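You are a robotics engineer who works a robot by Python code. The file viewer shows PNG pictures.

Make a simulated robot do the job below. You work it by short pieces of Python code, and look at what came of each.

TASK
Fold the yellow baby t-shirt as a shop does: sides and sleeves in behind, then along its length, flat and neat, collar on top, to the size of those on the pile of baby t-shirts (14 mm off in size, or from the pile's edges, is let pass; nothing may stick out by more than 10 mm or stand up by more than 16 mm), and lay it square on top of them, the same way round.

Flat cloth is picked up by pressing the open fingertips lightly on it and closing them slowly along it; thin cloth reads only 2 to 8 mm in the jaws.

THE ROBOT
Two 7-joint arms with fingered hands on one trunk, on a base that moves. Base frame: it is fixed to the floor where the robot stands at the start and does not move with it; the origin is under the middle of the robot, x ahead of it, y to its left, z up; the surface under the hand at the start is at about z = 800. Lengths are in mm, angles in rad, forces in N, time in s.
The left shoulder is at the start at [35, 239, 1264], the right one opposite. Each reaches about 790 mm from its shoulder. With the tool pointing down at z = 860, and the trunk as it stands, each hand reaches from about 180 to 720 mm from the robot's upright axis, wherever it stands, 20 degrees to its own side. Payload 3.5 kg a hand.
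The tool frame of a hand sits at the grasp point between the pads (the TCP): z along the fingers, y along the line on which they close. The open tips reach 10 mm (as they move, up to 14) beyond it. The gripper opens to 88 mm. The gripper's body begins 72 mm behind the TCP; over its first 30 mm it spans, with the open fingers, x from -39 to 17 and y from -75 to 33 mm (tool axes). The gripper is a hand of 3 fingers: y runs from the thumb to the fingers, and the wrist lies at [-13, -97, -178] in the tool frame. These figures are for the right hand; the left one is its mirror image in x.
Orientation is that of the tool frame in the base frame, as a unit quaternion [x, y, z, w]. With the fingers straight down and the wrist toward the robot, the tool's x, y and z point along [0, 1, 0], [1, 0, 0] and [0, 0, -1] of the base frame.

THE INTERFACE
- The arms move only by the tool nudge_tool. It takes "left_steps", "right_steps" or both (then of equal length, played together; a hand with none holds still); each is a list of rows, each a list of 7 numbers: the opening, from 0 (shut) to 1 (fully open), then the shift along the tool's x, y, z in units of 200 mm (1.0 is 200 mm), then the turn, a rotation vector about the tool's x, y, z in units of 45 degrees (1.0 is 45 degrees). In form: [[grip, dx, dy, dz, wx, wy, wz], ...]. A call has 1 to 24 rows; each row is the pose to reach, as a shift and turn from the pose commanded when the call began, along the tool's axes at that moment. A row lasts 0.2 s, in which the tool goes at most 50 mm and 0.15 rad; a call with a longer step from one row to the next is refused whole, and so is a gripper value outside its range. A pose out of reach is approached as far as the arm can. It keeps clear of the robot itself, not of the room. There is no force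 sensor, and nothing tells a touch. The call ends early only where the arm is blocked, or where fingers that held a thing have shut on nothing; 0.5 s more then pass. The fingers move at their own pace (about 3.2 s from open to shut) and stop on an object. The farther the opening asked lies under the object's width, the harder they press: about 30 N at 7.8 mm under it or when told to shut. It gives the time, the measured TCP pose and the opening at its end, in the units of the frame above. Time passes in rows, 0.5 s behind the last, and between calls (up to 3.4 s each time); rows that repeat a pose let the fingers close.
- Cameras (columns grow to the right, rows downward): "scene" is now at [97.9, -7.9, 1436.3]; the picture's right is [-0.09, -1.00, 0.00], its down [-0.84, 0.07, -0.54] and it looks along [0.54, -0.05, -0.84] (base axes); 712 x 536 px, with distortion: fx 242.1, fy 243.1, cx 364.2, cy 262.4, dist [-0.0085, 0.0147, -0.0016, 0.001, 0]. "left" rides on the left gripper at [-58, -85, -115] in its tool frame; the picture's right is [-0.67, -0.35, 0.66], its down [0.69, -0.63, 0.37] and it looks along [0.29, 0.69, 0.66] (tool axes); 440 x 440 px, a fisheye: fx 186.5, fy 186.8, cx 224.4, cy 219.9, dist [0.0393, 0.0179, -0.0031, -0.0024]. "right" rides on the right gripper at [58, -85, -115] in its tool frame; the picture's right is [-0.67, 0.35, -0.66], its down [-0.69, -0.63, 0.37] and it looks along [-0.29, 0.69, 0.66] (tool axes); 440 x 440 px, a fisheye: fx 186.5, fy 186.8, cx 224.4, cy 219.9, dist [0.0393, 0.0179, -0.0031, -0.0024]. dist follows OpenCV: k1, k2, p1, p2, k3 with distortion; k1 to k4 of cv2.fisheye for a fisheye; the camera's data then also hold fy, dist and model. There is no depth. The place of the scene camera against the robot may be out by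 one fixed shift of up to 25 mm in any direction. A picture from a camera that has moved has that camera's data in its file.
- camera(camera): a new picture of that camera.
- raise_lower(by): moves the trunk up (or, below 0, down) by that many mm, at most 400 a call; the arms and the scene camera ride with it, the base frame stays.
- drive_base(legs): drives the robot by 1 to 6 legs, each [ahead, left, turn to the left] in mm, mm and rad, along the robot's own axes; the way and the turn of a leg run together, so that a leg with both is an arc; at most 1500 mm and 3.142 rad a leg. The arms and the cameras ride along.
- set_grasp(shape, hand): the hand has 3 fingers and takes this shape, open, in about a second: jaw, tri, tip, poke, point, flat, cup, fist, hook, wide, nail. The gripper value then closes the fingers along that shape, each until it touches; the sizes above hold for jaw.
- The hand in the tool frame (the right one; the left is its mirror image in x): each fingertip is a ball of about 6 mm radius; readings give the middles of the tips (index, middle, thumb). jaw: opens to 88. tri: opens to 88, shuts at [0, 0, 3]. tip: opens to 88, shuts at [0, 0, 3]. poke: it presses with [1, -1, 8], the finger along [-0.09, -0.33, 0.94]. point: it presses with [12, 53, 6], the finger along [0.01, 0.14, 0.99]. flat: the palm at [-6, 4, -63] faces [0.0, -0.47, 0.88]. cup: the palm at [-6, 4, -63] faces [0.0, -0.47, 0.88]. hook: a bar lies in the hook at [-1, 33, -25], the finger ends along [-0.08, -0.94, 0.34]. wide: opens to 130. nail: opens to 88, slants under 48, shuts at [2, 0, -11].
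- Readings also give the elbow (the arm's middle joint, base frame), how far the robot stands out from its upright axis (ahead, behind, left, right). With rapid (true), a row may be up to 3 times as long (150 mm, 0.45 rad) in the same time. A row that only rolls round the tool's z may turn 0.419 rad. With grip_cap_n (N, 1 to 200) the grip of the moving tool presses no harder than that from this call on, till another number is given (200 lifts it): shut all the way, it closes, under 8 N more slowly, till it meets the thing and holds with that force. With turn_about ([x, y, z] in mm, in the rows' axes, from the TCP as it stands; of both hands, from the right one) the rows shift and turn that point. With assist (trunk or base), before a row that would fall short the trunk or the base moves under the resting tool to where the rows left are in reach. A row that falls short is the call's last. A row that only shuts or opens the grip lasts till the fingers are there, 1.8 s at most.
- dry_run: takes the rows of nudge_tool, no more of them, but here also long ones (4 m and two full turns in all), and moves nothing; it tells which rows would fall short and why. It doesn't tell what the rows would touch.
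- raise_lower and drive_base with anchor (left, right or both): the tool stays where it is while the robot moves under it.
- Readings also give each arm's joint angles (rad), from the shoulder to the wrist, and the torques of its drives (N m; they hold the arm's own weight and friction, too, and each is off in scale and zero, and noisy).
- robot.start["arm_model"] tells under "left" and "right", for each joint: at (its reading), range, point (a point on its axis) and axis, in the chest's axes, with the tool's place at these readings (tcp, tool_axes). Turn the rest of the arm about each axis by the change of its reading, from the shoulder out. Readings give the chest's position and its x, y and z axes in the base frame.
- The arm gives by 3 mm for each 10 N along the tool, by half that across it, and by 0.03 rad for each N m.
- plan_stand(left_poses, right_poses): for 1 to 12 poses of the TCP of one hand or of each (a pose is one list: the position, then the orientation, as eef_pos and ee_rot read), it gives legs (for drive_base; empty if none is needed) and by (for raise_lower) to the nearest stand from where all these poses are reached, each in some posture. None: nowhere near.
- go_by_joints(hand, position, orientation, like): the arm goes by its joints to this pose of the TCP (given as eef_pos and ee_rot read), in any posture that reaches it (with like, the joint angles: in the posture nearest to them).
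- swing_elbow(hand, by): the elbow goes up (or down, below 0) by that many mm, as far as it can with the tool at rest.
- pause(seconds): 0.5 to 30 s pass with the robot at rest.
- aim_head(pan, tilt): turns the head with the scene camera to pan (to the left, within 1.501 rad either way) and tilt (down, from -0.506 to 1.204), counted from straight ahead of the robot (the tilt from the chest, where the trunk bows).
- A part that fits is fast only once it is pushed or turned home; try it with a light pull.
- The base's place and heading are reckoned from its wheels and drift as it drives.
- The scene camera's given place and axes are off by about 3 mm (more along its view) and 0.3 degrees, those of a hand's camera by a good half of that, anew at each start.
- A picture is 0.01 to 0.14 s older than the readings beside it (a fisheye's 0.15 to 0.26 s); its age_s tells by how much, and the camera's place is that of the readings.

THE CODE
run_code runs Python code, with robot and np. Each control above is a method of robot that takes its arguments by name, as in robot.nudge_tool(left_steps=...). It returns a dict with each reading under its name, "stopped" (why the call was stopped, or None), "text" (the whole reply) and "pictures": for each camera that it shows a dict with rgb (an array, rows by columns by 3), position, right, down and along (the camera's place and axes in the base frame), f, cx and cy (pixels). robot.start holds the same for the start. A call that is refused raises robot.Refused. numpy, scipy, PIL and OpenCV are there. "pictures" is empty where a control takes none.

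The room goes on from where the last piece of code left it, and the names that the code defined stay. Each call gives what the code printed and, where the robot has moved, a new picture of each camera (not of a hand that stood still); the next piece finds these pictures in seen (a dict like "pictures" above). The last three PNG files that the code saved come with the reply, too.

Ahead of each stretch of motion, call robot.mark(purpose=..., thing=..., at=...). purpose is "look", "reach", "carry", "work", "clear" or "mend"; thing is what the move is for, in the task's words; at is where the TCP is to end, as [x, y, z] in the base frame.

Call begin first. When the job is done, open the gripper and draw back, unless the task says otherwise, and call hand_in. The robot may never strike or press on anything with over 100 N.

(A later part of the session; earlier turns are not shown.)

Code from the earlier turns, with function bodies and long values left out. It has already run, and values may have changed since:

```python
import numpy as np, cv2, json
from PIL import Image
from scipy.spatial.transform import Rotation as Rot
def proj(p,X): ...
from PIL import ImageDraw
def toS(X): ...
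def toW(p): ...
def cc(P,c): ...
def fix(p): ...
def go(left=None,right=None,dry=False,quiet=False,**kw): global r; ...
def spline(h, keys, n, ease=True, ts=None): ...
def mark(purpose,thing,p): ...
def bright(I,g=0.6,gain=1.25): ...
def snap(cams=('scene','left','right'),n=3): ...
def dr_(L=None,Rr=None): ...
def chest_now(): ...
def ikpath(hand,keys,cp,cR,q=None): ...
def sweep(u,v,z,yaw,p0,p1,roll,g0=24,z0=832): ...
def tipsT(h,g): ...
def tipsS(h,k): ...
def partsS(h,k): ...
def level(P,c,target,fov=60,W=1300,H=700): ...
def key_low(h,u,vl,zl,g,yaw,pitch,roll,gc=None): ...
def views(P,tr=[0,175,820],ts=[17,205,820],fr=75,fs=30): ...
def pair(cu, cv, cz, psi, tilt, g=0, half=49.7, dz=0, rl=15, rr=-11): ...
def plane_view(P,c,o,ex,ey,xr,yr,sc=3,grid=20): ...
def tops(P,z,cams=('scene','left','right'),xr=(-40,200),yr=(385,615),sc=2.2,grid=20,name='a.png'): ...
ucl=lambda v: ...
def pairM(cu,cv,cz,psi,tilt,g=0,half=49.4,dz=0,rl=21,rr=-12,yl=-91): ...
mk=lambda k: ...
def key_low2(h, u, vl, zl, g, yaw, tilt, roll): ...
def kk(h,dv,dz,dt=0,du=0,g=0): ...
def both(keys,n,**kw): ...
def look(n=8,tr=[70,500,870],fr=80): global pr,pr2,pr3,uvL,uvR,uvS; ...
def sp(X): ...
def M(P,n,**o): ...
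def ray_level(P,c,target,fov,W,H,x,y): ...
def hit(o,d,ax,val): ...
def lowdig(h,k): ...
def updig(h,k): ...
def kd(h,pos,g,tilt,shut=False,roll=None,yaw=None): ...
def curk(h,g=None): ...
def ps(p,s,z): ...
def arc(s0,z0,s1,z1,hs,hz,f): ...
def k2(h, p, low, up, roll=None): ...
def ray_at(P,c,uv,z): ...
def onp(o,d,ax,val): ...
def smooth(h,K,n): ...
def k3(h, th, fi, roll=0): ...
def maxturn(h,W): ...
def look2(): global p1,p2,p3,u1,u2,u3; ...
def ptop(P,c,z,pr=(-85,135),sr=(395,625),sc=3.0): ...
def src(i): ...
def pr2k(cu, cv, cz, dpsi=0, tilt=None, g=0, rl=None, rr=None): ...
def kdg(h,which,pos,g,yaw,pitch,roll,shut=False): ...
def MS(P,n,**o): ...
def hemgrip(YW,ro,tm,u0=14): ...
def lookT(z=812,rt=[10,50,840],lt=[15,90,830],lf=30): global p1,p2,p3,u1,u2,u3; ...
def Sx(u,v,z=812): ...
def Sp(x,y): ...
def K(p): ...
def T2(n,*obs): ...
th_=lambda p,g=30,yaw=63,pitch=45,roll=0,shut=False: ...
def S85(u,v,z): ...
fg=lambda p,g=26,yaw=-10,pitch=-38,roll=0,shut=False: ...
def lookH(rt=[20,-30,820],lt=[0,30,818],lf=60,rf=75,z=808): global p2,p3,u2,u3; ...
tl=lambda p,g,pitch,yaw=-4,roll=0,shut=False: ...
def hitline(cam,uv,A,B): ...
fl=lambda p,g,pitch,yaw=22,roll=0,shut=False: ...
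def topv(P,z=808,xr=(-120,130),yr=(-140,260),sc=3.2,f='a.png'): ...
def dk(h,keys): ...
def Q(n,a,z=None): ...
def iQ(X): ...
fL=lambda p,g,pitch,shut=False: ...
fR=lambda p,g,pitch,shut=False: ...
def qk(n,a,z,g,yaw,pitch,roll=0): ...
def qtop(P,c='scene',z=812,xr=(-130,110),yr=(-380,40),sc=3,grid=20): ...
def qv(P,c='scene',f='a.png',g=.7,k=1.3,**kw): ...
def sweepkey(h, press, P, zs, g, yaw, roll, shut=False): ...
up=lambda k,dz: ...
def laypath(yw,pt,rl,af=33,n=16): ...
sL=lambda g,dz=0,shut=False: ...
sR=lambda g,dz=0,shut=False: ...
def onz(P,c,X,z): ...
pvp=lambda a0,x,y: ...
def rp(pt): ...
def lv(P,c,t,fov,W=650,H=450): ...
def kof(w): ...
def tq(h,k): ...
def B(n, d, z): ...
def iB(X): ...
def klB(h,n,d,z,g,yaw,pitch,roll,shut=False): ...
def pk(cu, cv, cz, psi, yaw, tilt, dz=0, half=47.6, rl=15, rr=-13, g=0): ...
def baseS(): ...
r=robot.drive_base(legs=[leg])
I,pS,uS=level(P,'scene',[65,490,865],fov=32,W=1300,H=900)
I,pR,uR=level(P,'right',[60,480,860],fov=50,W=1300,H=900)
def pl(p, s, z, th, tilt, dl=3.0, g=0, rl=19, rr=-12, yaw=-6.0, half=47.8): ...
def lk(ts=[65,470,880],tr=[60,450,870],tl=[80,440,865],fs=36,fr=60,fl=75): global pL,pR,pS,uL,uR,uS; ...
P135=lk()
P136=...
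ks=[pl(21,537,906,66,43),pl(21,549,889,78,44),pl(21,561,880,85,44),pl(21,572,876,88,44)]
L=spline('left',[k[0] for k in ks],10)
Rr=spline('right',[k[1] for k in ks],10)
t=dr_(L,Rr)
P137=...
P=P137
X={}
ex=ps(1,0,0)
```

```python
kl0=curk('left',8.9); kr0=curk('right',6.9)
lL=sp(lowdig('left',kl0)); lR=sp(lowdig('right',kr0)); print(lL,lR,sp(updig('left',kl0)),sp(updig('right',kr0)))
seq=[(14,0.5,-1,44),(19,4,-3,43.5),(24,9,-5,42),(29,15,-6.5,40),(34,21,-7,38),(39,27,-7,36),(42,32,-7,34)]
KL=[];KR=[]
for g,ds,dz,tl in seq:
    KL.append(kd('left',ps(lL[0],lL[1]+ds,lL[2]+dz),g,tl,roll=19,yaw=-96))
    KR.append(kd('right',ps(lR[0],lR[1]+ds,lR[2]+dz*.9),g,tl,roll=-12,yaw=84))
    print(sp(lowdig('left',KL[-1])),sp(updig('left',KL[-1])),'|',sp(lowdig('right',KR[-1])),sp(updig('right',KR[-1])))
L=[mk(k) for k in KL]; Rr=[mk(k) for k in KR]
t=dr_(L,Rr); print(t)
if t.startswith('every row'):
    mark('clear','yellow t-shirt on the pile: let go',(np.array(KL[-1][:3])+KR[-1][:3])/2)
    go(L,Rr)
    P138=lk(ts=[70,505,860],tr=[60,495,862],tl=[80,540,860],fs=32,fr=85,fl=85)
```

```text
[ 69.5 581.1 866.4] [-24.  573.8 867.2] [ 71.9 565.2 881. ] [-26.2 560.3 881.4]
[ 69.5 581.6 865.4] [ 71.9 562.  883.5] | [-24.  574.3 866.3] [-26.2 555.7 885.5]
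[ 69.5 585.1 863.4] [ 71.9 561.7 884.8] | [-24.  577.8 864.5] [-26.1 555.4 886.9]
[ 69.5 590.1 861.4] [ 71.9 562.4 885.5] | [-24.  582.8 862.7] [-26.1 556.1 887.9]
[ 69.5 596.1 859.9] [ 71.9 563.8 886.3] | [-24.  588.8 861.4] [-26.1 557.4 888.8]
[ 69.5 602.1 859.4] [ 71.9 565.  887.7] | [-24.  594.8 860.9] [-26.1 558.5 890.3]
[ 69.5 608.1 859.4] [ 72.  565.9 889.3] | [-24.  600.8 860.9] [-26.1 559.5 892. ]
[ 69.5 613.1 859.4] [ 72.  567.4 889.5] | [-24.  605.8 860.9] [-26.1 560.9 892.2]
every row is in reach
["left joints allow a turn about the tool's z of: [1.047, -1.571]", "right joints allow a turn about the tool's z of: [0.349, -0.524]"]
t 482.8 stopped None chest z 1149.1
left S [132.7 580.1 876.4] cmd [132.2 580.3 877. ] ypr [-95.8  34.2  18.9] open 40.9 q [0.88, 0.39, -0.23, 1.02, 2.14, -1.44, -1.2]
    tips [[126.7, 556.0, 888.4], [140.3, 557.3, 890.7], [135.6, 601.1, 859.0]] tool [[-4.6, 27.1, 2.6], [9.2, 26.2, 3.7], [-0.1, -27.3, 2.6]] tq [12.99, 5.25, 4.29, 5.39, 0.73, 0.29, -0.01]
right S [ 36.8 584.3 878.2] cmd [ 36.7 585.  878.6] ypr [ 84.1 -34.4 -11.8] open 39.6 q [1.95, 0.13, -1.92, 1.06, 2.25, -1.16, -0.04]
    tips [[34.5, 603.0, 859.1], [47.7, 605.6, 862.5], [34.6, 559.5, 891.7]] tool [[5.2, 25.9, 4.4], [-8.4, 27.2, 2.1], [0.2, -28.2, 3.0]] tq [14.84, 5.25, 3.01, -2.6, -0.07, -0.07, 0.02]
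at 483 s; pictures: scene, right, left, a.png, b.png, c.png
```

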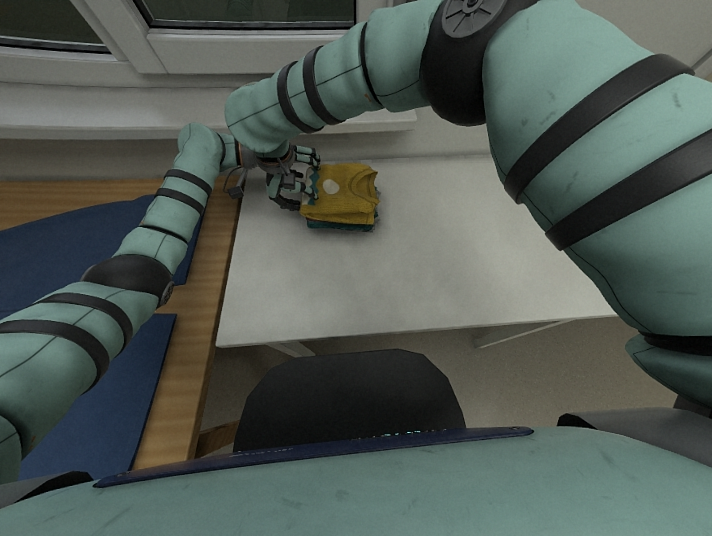

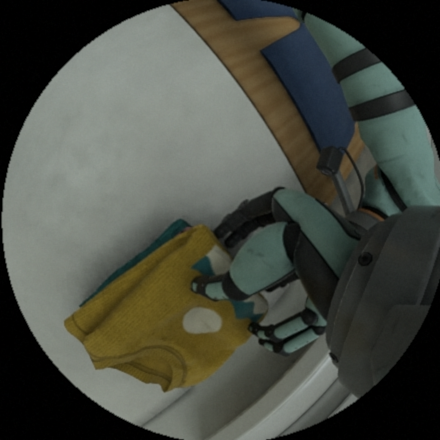

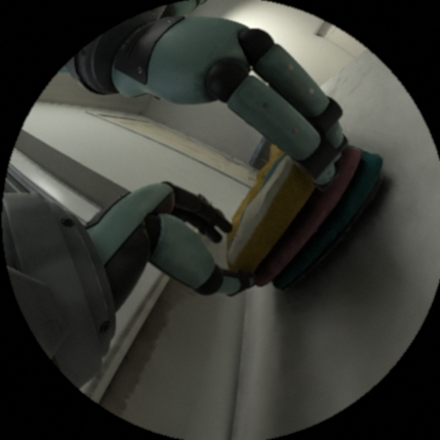

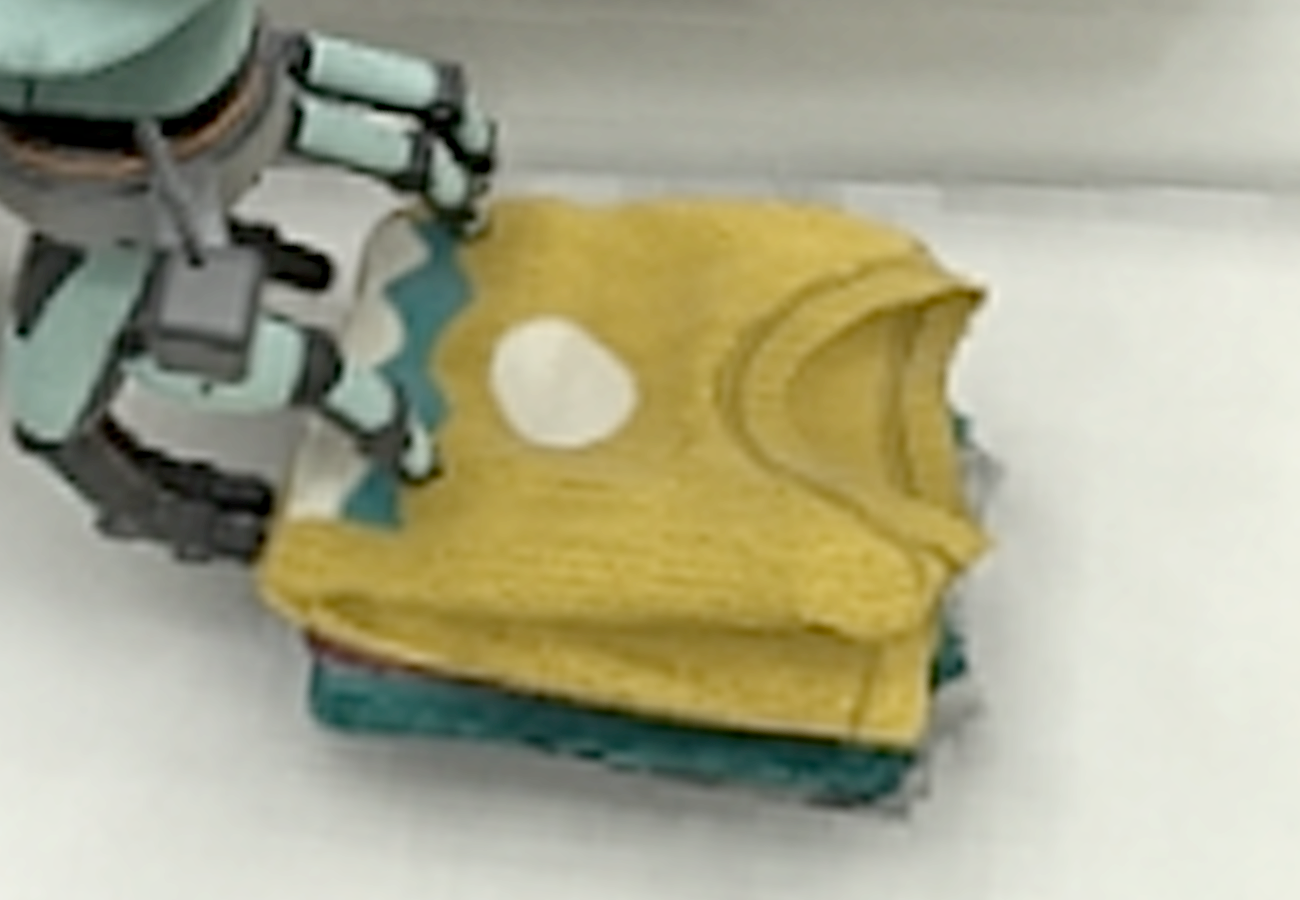

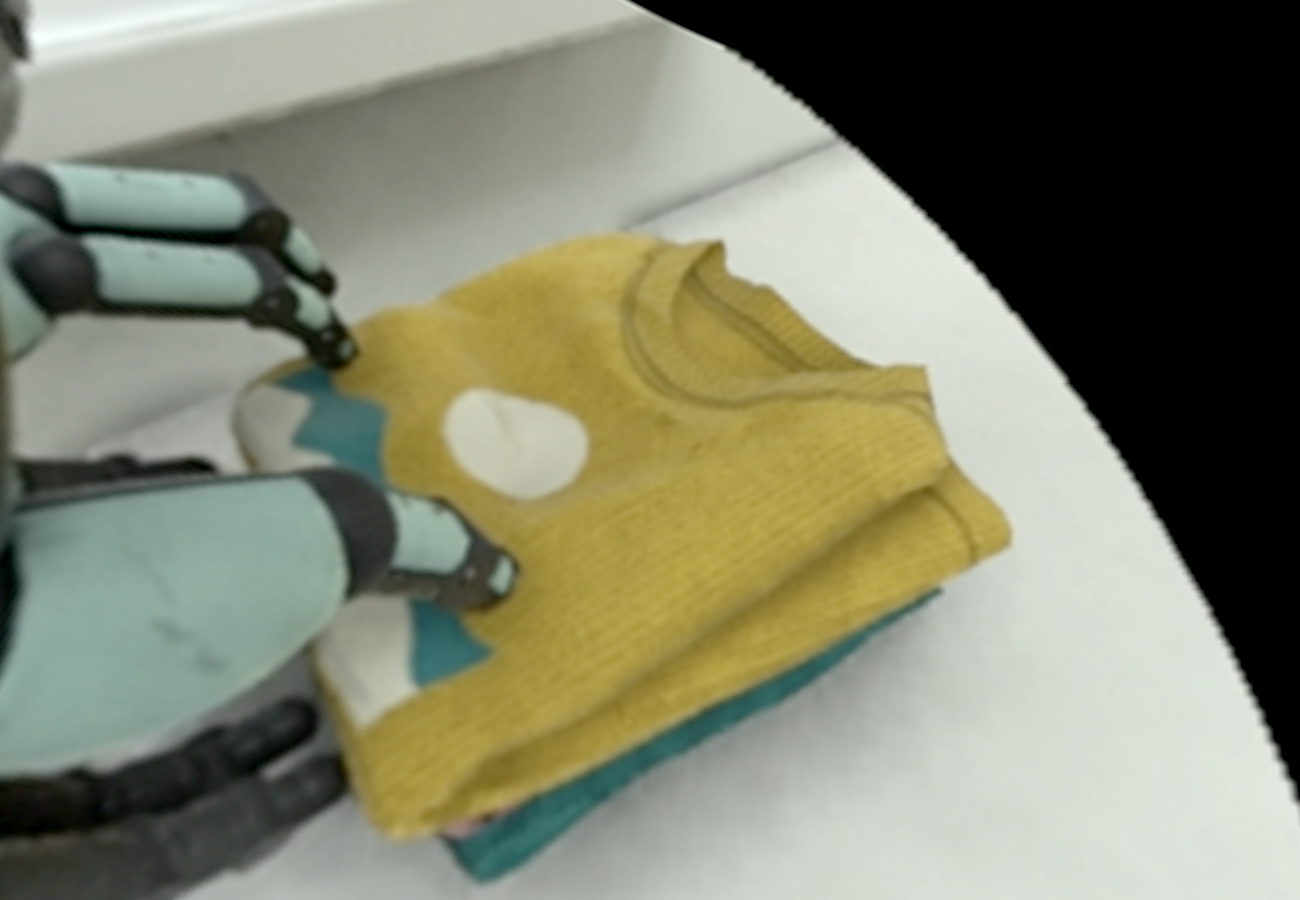

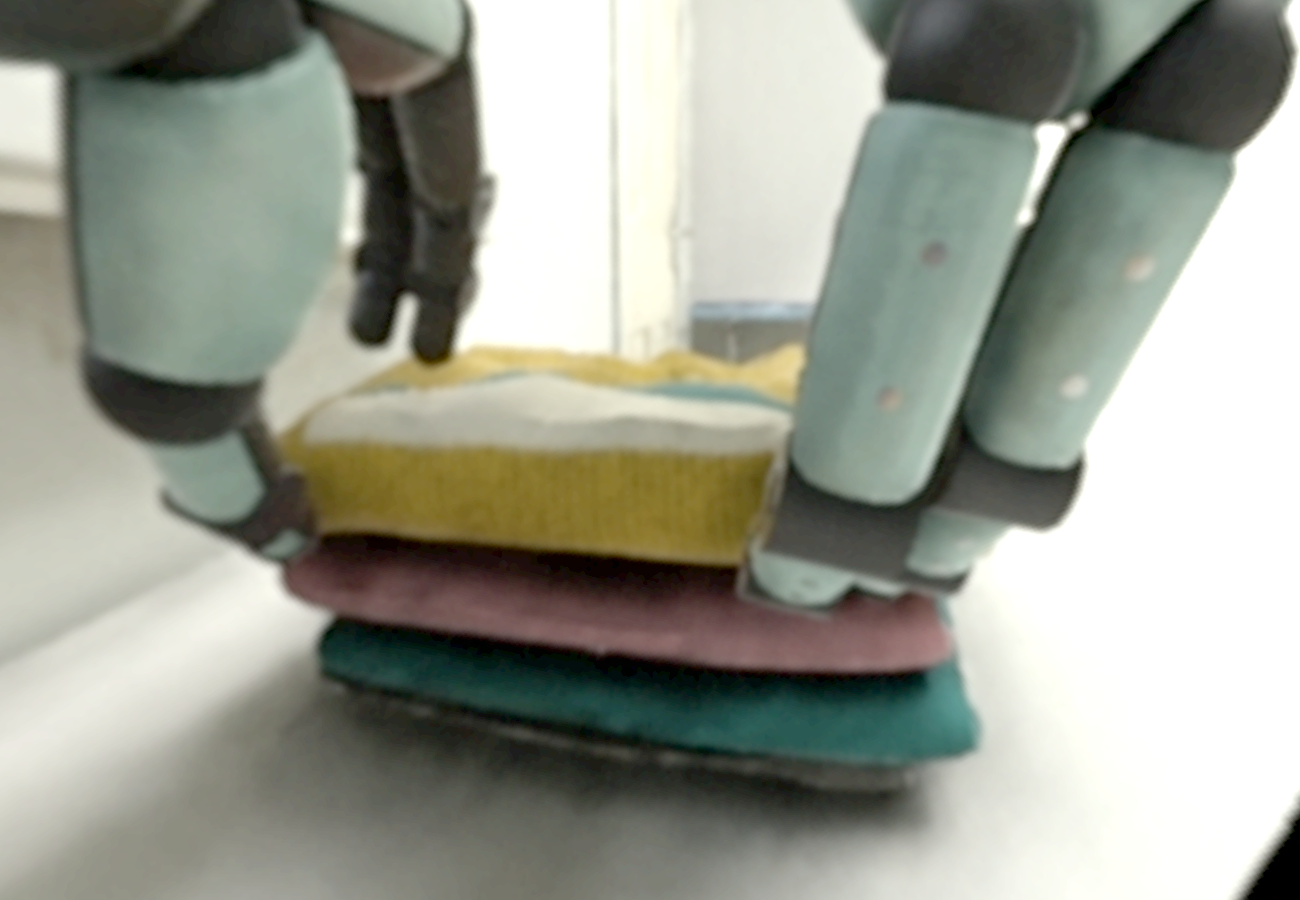

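```python
P=P138
print(r['time_s'],curk('left'),curk('right'))
X={}
for nme,a,b in (('far tip',(289,988),(242,722)),('near tip',(545,995),(368,927)),('near shoulder',(635,905),(460,945)),('hem near corner',(738,918),(542,1008)),('hem seam',(733,852),(560,973)),('near fold corner',(590,262),(830,388)),('white near',(520,278),(727,362)),('teal near top',(527,400),(652,492)),('teal near low',(520,340),(688,415)),('teal far notch',(290,385),(440,295)),('spot -v',(392,636),(447,588)),('spot +v',(365,493),(435,444)),('spot near',(448,565),(497,528)),('spot far',(317,555),(390,488)),('teal near shoulder',(778,915),(592,941))):
    X[nme]=M(P,nme,scene=uS[a],right=uR[b])
Image.fromarray(np.hstack([ptop(P,'scene',872),ptop(P,'right',872)])).save('a.png')
ex=ps(1,0,0); Image.fromarray(np.vstack([np.asarray(plane_view(P,'left',ps(0,s,0),-ex,np.array([0,0,-1.]),(-125,85),(-915,-795),sc=4,grid=10)) for s in (592,500)])).save('b.png')
print(sp(toS(cc(P,'left')['position'])))
```

```text
482.8 [np.float64(132.21017830225523), np.float64(580.3217672689198), np.float64(877.0170773589823), np.float64(42.0), np.float64(-96.00000000000001), np.float64(34.0), np.float64(18.999999999999996)] [np.float64(36.71425922986976), np.float64(584.9575278150395), np.float64(878.5672175432953), np.float64(42.0), np.float64(83.99999999999999), np.float64(-34.0), np.float64(-12.000000000000018)]
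far tip [118.6 415.2 872.6] pile frame [ 73.  425.6 872.6] err 1.0
near tip [ 25.5 420.3 876.5] pile frame [-20.1 420.6 876.5] err 0.7
near shoulder [  1.7 442.4 871.8] pile frame [-46.1 440.  871.8] err 0.1
hem near corner [-20.3 440.  859.2] pile frame [-67.7 435.2 859.2] err 1.5
hem seam [-19.3 454.8 861.1] pile frame [-68.3 450.  861.1] err 0.1
near fold corner [ 10.  595.3 872.3] pile frame [-54.4 592.9 872.3] err 0.8
white near [ 23.  591.2 883.9] pile frame [-41.  590.3 883.9] err 2.1
teal near top [ 24.5 563.9 879.5] pile frame [-36.5 563.2 879.5] err 0.0
teal near low [ 28.9 579.2 876.5] pile frame [-33.8 578.9 876.5] err 0.1
teal far notch [ 94.1 574.2 891.3] pile frame [ 31.5 581.  891.3] err 0.7
spot -v [ 70.7 510.1 872.7] pile frame [ 15.2 514.7 872.7] err 5.0
spot +v [ 75.9 545.2 886.2] pile frame [ 16.5 550.2 886.2] err 1.2
spot near [ 74.9 528.  853.3] pile frame [ 17.4 533.  853.3] err 0.7
spot far [ 83.8 529.7 890.8] pile frame [ 26.1 535.7 890.8] err 1.9
teal near shoulder [-10.6 438.7 825.6] pile frame [-58.  435.  825.6] err 3.5
[-21.5 713.8 900.5]
at 483 s; pictures: a.png, b.png
```

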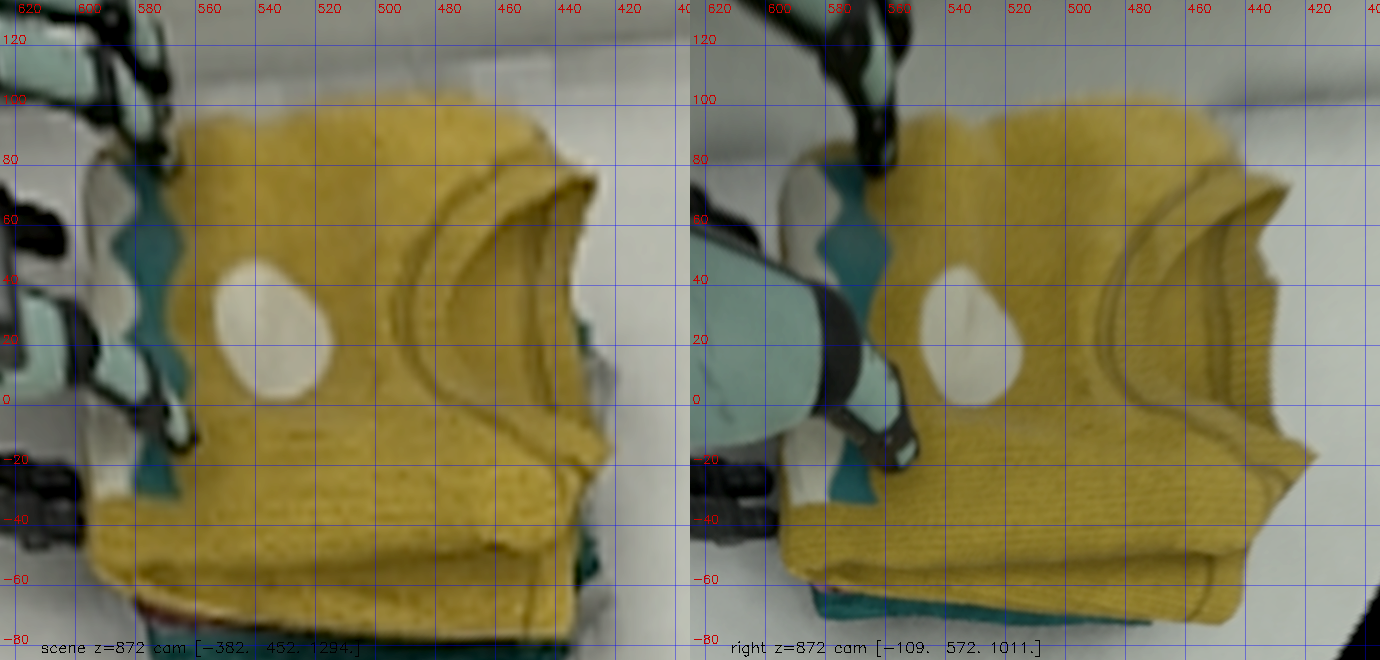

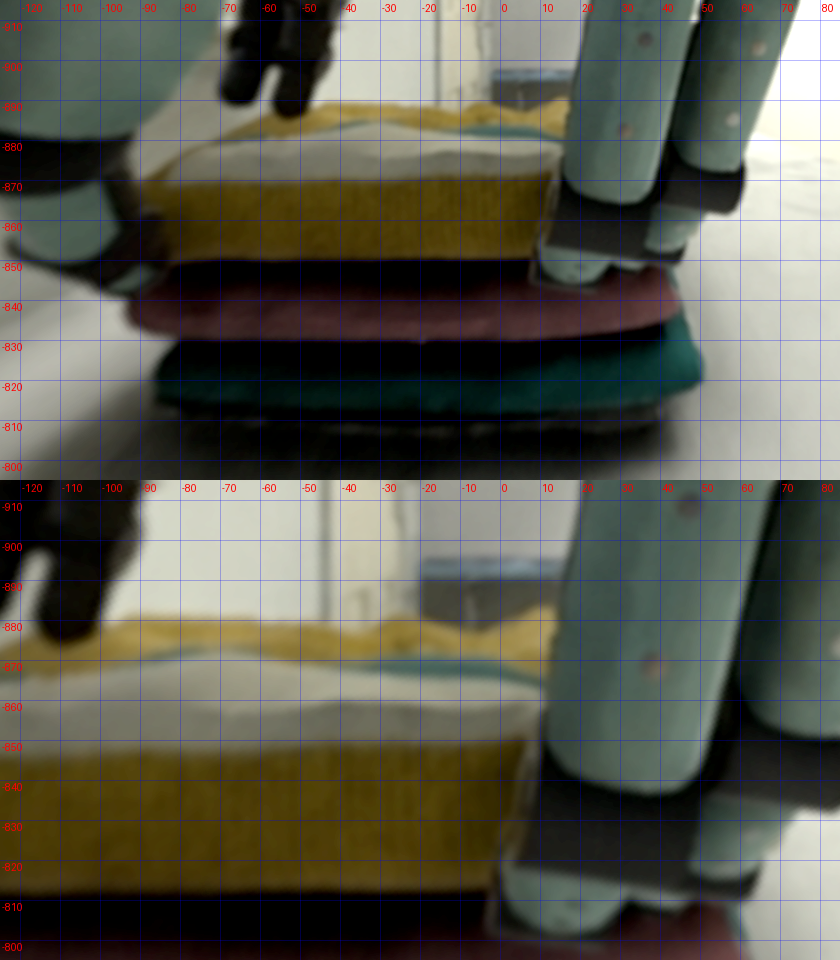

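```python
def kp(p,s,z,g,yaw,pitch,roll): return tuple(ps(p,s,z))+(g,yaw,pitch,roll)
def tp(h,k): return [sp(t).round().tolist() for t in tipsS(h,k)]
print(sp(curk('left')[:3]),sp(curk('right')[:3]))
kl=[kp(69,595,906,42,-96,30,18),kp(70,572,926,42,-96,19,15),kp(70,530,928,42,-96,6,12),kp(70,505,916,42,-96,0,10)]
kr=[kp(-26,588,908,42,84,-30,-12),kp(-18,535,932,42,84,-11,-10),kp(8,440,926,42,84,16,-7),kp(30,382,876,42,84,38,-5)]
ts=[0,.15,.4,.7,1]
L=spline('left',kl,16,ts=ts,ease=False); Rr=spline('right',kr,16,ts=ts,ease=False)
for a,b in zip(L,Rr): print(tp('left',kof(a)),tp('right',kof(b)))
print(maxturn('left',L),maxturn('right',Rr)); t=dr_(L,Rr); print(t)
print({n:sp(v) for n,v in partsS('right',kr[-1]).items()})
# reach of the tuck poses
kpin=kp(70,505,861,42,-96,0,10)
for yaw in (15,30,45):
    for pt in (38,46):
        a=kdg('right','thumb',ps(-70,458,875),45,yaw,pt,0); b=kdg('right','thumb',ps(-34,462,852),45,yaw,pt,0)
        print(yaw,pt,dr_(L+[mk(kpin)]*2,Rr+[mk(a),mk(b)])[:200],{n:sp(v).round().tolist() for n,v in partsS('right',b).items() if n in('cam','wrist')},tp('right',b))
```

```text
[ 68.8 591.2 877. ] [-26.7 585.5 878.6]
[[66.0, 569.0, 901.0], [79.0, 572.0, 905.0], [70.0, 616.0, 874.0]] [[-31.0, 607.0, 874.0], [-17.0, 609.0, 877.0], [-26.0, 563.0, 906.0]]
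[[66.0, 569.0, 912.0], [79.0, 572.0, 916.0], [70.0, 618.0, 886.0]] [[-30.0, 608.0, 886.0], [-17.0, 610.0, 889.0], [-26.0, 563.0, 917.0]]
[[66.0, 568.0, 918.0], [79.0, 570.0, 923.0], [70.0, 618.0, 895.0]] [[-30.0, 607.0, 896.0], [-16.0, 609.0, 899.0], [-25.0, 560.0, 924.0]]
[[66.0, 563.0, 924.0], [79.0, 565.0, 928.0], [70.0, 614.0, 902.0]] [[-28.0, 598.0, 906.0], [-14.0, 599.0, 909.0], [-23.0, 549.0, 930.0]]
[[66.0, 556.0, 928.0], [79.0, 558.0, 932.0], [70.0, 607.0, 909.0]] [[-26.0, 583.0, 914.0], [-12.0, 584.0, 918.0], [-21.0, 532.0, 934.0]]
[[66.0, 548.0, 930.0], [80.0, 550.0, 934.0], [70.0, 600.0, 914.0]] [[-23.0, 566.0, 921.0], [-10.0, 567.0, 924.0], [-18.0, 514.0, 936.0]]
[[66.0, 540.0, 929.0], [80.0, 542.0, 933.0], [71.0, 594.0, 916.0]] [[-20.0, 550.0, 923.0], [-7.0, 551.0, 926.0], [-16.0, 497.0, 933.0]]
[[66.0, 531.0, 929.0], [80.0, 532.0, 933.0], [71.0, 585.0, 918.0]] [[-16.0, 531.0, 925.0], [-2.0, 531.0, 928.0], [-11.0, 476.0, 930.0]]
[[66.0, 522.0, 928.0], [80.0, 522.0, 932.0], [71.0, 576.0, 920.0]] [[-10.0, 510.0, 927.0], [4.0, 509.0, 930.0], [-5.0, 455.0, 926.0]]
[[66.0, 512.0, 927.0], [80.0, 513.0, 930.0], [70.0, 567.0, 921.0]] [[-3.0, 488.0, 928.0], [10.0, 488.0, 931.0], [2.0, 434.0, 921.0]]
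[[66.0, 504.0, 926.0], [80.0, 505.0, 930.0], [70.0, 559.0, 922.0]] [[2.0, 470.0, 929.0], [16.0, 470.0, 931.0], [7.0, 417.0, 917.0]]
[[66.0, 498.0, 925.0], [80.0, 498.0, 928.0], [70.0, 553.0, 923.0]] [[7.0, 455.0, 927.0], [21.0, 454.0, 930.0], [12.0, 403.0, 911.0]]
[[66.0, 492.0, 922.0], [80.0, 492.0, 926.0], [70.0, 547.0, 922.0]] [[12.0, 441.0, 922.0], [26.0, 440.0, 924.0], [17.0, 390.0, 901.0]]
[[66.0, 487.0, 919.0], [80.0, 487.0, 922.0], [70.0, 542.0, 920.0]] [[17.0, 428.0, 913.0], [30.0, 427.0, 915.0], [22.0, 379.0, 888.0]]
[[66.0, 482.0, 915.0], [80.0, 482.0, 918.0], [70.0, 537.0, 917.0]] [[21.0, 416.0, 902.0], [35.0, 415.0, 903.0], [26.0, 369.0, 873.0]]
[[66.0, 478.0, 911.0], [80.0, 478.0, 914.0], [70.0, 533.0, 914.0]] [[25.0, 406.0, 889.0], [39.0, 405.0, 890.0], [30.0, 362.0, 857.0]]
0.05372341886920589 0.10315299510704828
every row is in reach
{'cam': array([-36.9, 247.5, 910. ]), 'c1': array([  6.9, 279.4, 885. ]), 'c2': array([ 62.5, 276.4, 889. ]), 'c3': array([  6.6, 364.9, 952. ]), 'wrist': array([ 28. , 196.2, 957. ])}
15 38 every row is in reach {'cam': [-163.0, 474.0, 910.0], 'wrist': [-182.0, 391.0, 953.0]} [[8.0, 484.0, 886.0], [12.0, 470.0, 887.0], [-34.0, 462.0, 852.0]]
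15 46 every row is in reach {'cam': [-170.0, 471.0, 894.0], 'wrist': [-194.0, 386.0, 929.0]} [[3.0, 482.0, 892.0], [7.0, 468.0, 893.0], [-34.0, 462.0, 852.0]]
30 38 every row is in reach {'cam': [-162.0, 440.0, 910.0], 'wrist': [-159.0, 355.0, 953.0]} [[1.0, 494.0, 886.0], [8.0, 482.0, 887.0], [-34.0, 462.0, 852.0]]
30 46 every row is in reach {'cam': [-167.0, 436.0, 894.0], 'wrist': [-168.0, 347.0, 929.0]} [[-4.0, 490.0, 892.0], [4.0, 479.0, 893.0], [-34.0, 462.0, 852.0]]
45 38 every row is in reach {'cam': [-152.0, 408.0, 910.0], 'wrist': [-127.0, 326.0, 953.0]} [[-9.0, 501.0, 886.0], [2.0, 492.0, 887.0], [-34.0, 462.0, 852.0]]
45 46 every row is in reach {'cam': [-156.0, 402.0, 894.0], 'wrist': [-135.0, 316.0, 929.0]} [[-12.0, 497.0, 892.0], [-2.0, 488.0, 893.0], [-34.0, 462.0, 852.0]]
at 483 s; pictures: scene
```

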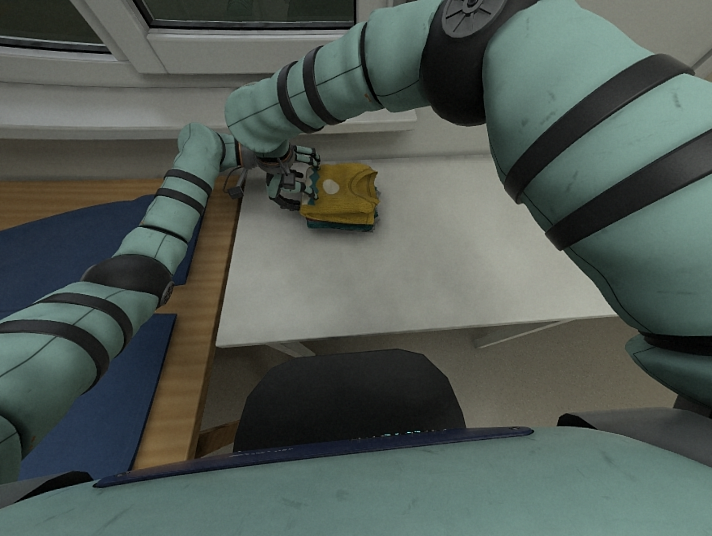

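```python
pc=fix(cc(P138,'right')); Rn=Rot.from_quat(r['right_ee_rot']).as_matrix(); Tn=np.array(r['right_eef_pos'])
def pix(k,X):
    w=mk(k); loc=w[1].T@(toW(X)-w[0]); return proj(pc,(Tn+Rn@loc)[None])[0]
im=Image.fromarray(np.asarray(bright(Image.fromarray(P138['right']['rgb']).resize((1100,1100)),.7,1.4))); d=ImageDraw.Draw(im)
cands=[kp(30,382,876,42,84,38,-5),kp(30,382,912,42,84,40,-5),kp(70,385,885,42,84,40,-5),kp(60,385,900,42,66,42,-5)]
for k,c in zip(cands,('red','blue','lime','magenta')):
    q=[pix(k,ps(p,436,858))*2.5 for p in (-68,-25,20,60,100)]
    d.line([tuple(x) for x in q],fill=c,width=2)
    for x in q: d.ellipse([x[0]-4,x[1]-4,x[0]+4,x[1]+4],fill=c)
    print(c,sp(partsS('right',k)['cam']))
im.save('a.png')
```

```text
red [-36.9 247.5 910. ]
blue [-37.8 246.4 941. ]
lime [  3.  249.8 914. ]
magenta [-46.  275.6 925. ]
at 483 s; pictures: a.png
```

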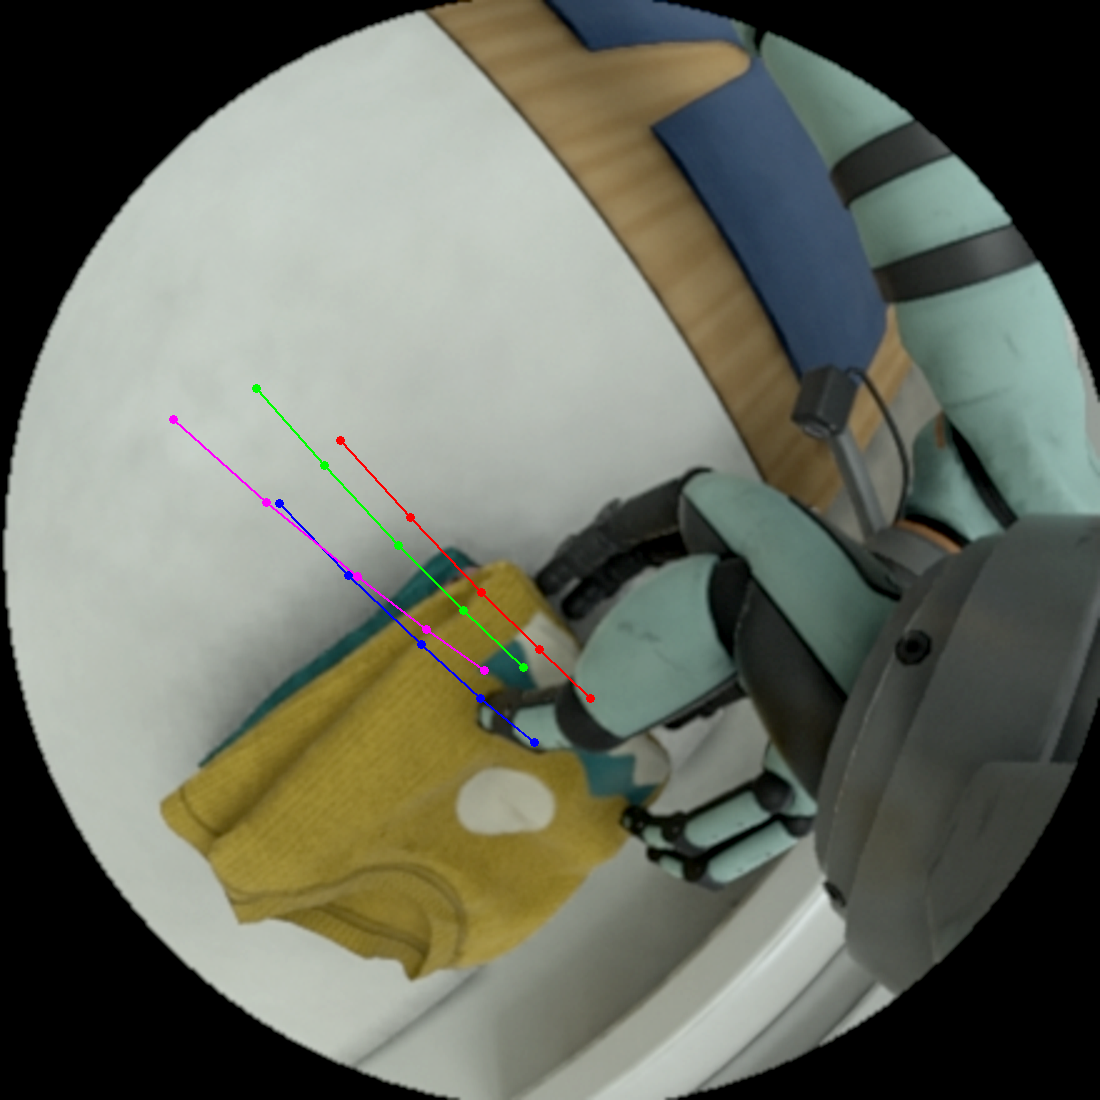

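```python
kr=[kp(-26,588,908,42,84,-30,-12),kp(-18,535,932,42,82,-11,-10),kp(14,440,930,43,74,18,-7),kp(52,386,890,44,64,42,-4)]
Rr=spline('right',kr,16,ts=ts,ease=False)
print(maxturn('right',Rr)); t=dr_(L,Rr); print(t)
if t.startswith('every row'):
    mark('mend','yellow t-shirt: go round to the hem corner that sticks out',kr[-1][:3])
    go(L,Rr)
    P139=lk(ts=[70,505,860],tr=[62,440,855],tl=[80,500,870],fs=32,fr=70,fl=85)
    for c in P139: print(c,sp(toS(cc(P139,c)['position'])))
```

```text
0.1151625198529065
every row is in reach
["left joints allow a turn about the tool's z of: [0.524, -2.793]", "right joints allow a turn about the tool's z of: [1.222, -3.665]"]
t 487.2 stopped None chest z 1149.0
left S [124.1 492.6 915.8] cmd [124.1 494.5 916. ] ypr [-95.9   0.3  10.2] open 40.9 q [1.26, 0.34, -0.64, 1.04, 1.81, -1.55, -0.59]
    tips [[117.3, 466.1, 912.6], [131.1, 465.6, 913.9], [127.3, 519.7, 913.1]] tool [[-4.6, 27.1, 2.6], [9.2, 26.2, 3.7], [-0.1, -27.3, 2.6]] tq [14.96, 4.22, 5.62, 4.23, 0.39, 0.35, -0.01]
right S [ 92.7 378.  890.4] cmd [ 93.4 378.1 890. ] ypr [64.2 41.8 -4.1] open 42.9 q [0.73, 0.92, -0.74, 1.56, 2.5, -0.53, -1.29]
    tips [[99.4, 401.3, 905.3], [110.7, 394.0, 907.1], [84.0, 360.0, 869.3]] tool [[4.5, 27.7, 4.5], [-9.0, 27.7, 3.0], [0.2, -29.0, 2.4]] tq [11.87, 6.53, 4.31, 2.06, 0.14, 0.08, 0.05]
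scene [-382.3  449.9 1294.1]
left [  -5.8  591.4 1017.1]
right [-59.2 277.3 917.5]
at 487 s; pictures: scene, right, left, a.png, b.png, c.png
```

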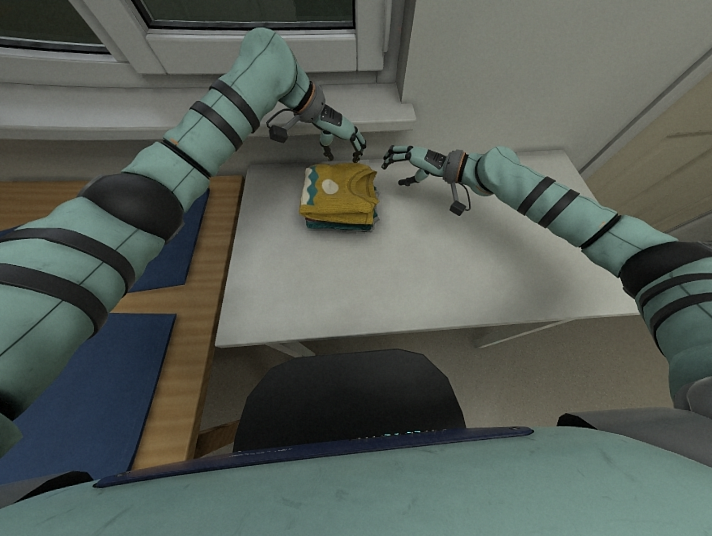

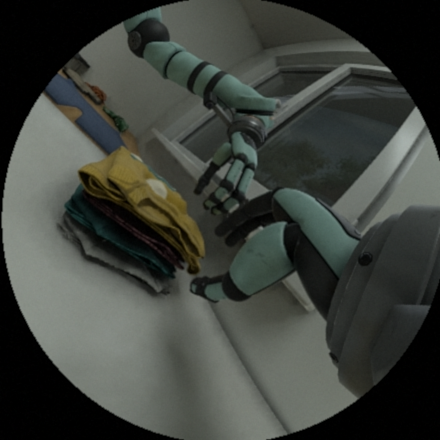

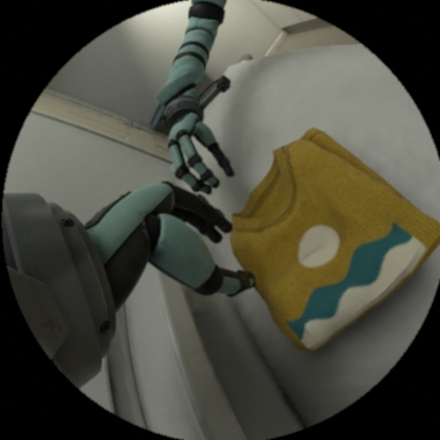

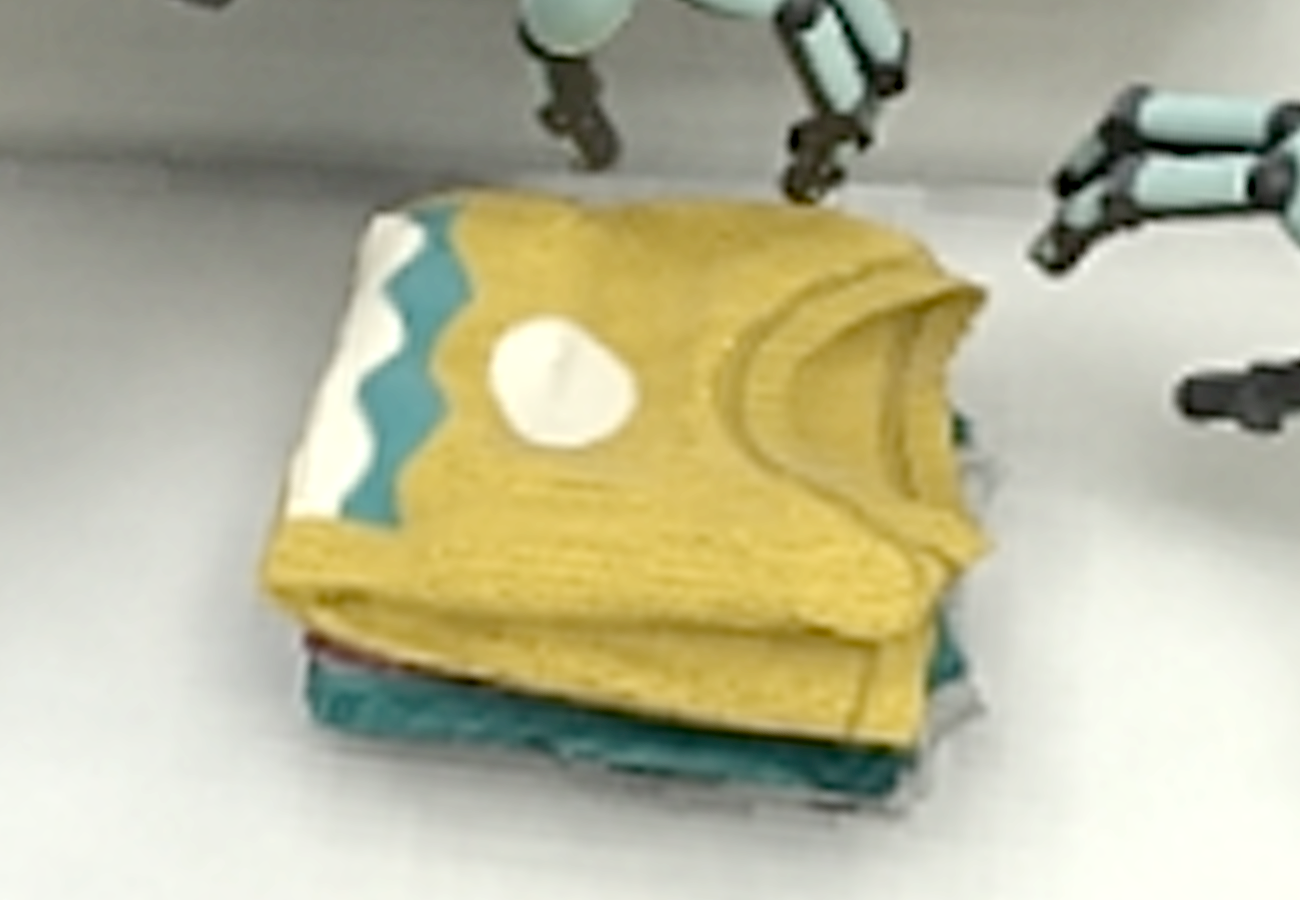

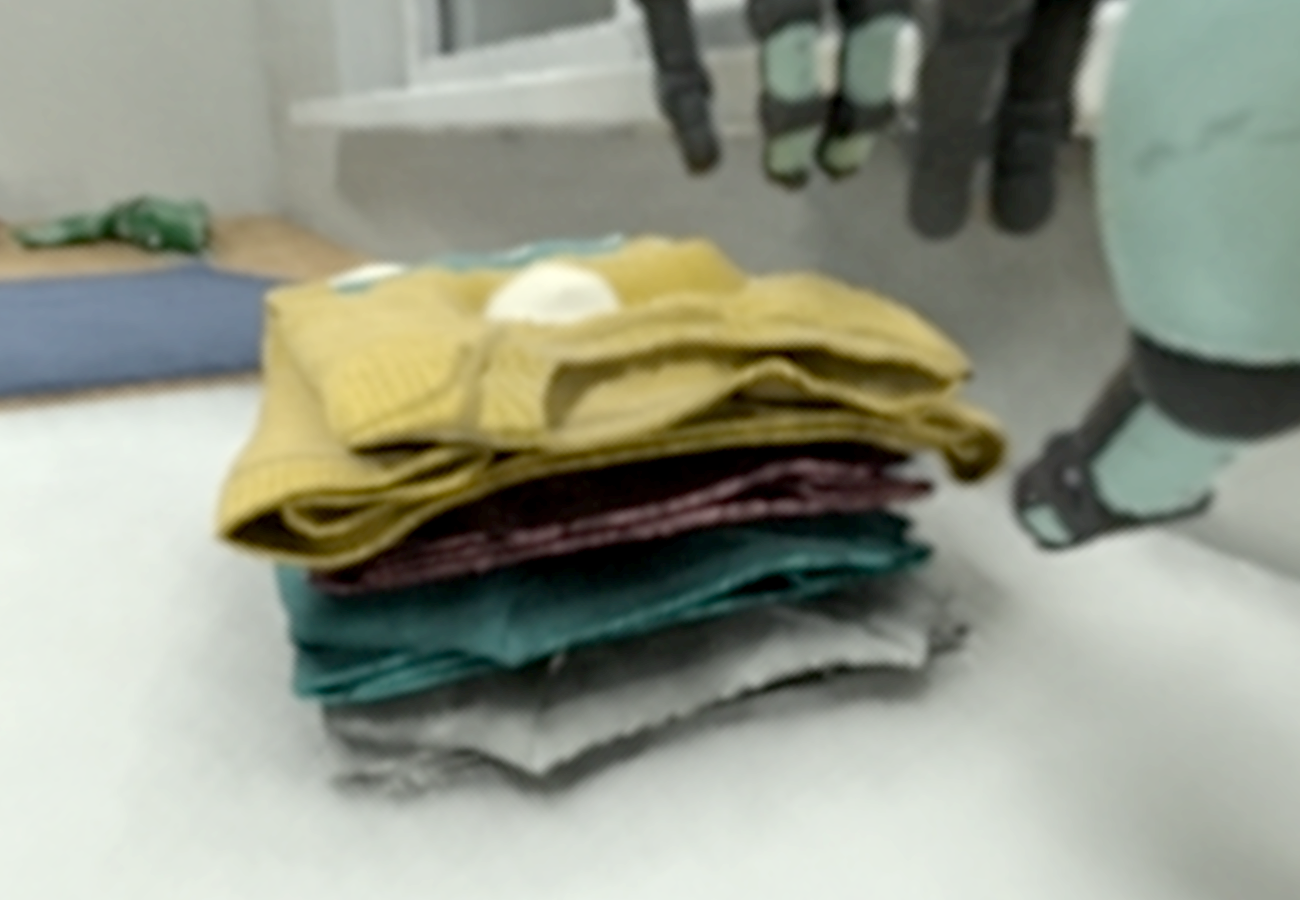

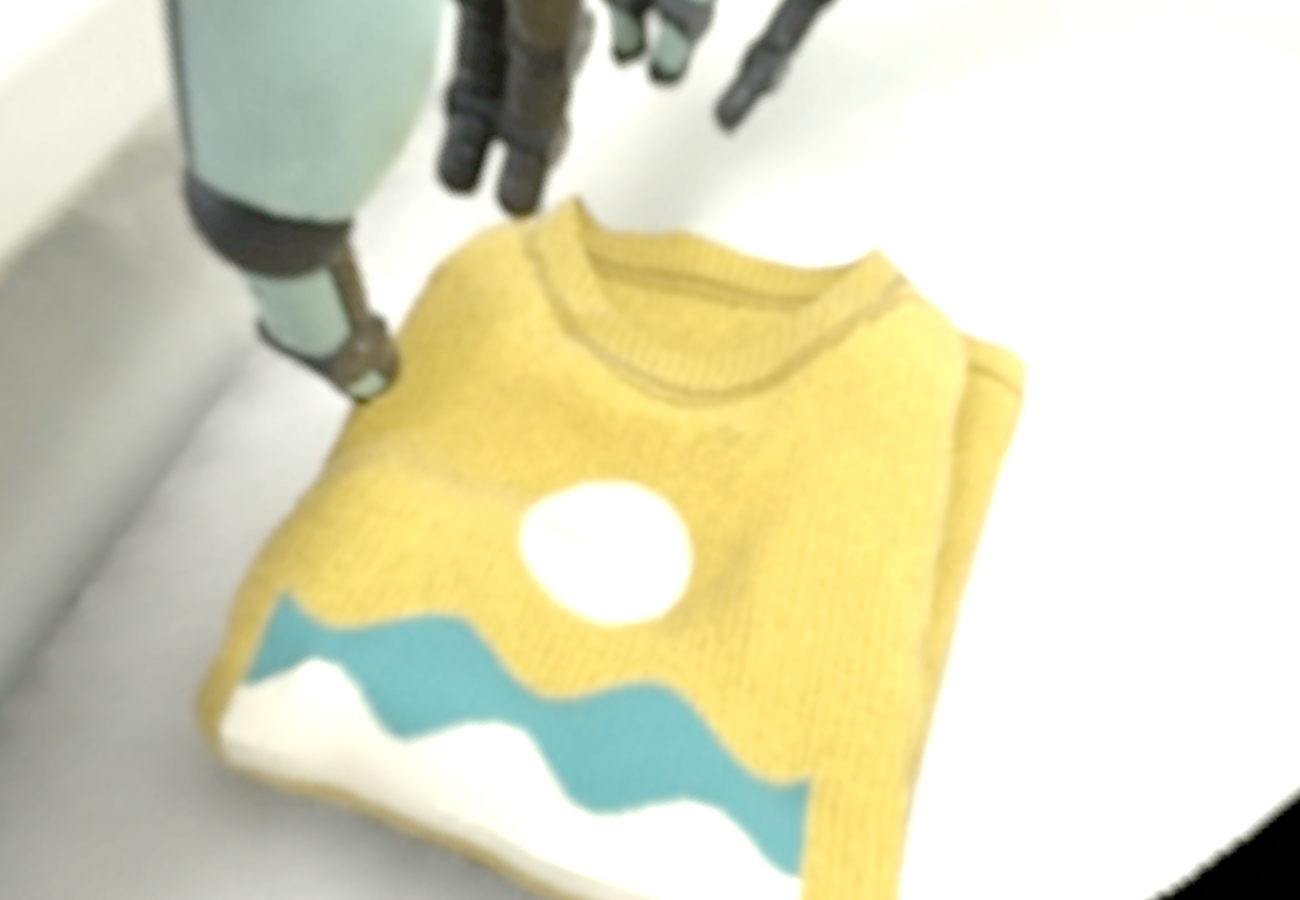

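```python
P=P139=snap(n=14)
ex=ps(1,0,0)
Image.fromarray(np.vstack([np.asarray(plane_view(P,'right',ps(0,s,0),ex,np.array([0,0,-1.]),(-85,130),(-895,-805),sc=6,grid=10)) for s in (436,424)])).save('a.png')
Image.fromarray(np.hstack([ptop(P,'left',874),ptop(P,'scene',874)])).save('b.png')
I,pR,uR=level(P,'right',ps(-35,438,860),fov=32,W=1300,H=600); A1=np.asarray(bright(I,.5,1.5))
I,pR2,uR2=level(P,'right',ps(75,438,860),fov=26,W=1300,H=600); A2=np.asarray(bright(I,.5,1.5))
Image.fromarray(np.vstack([A1,A2])).save('c.png')
```

```text
at 487 s; pictures: a.png, b.png, c.png
```

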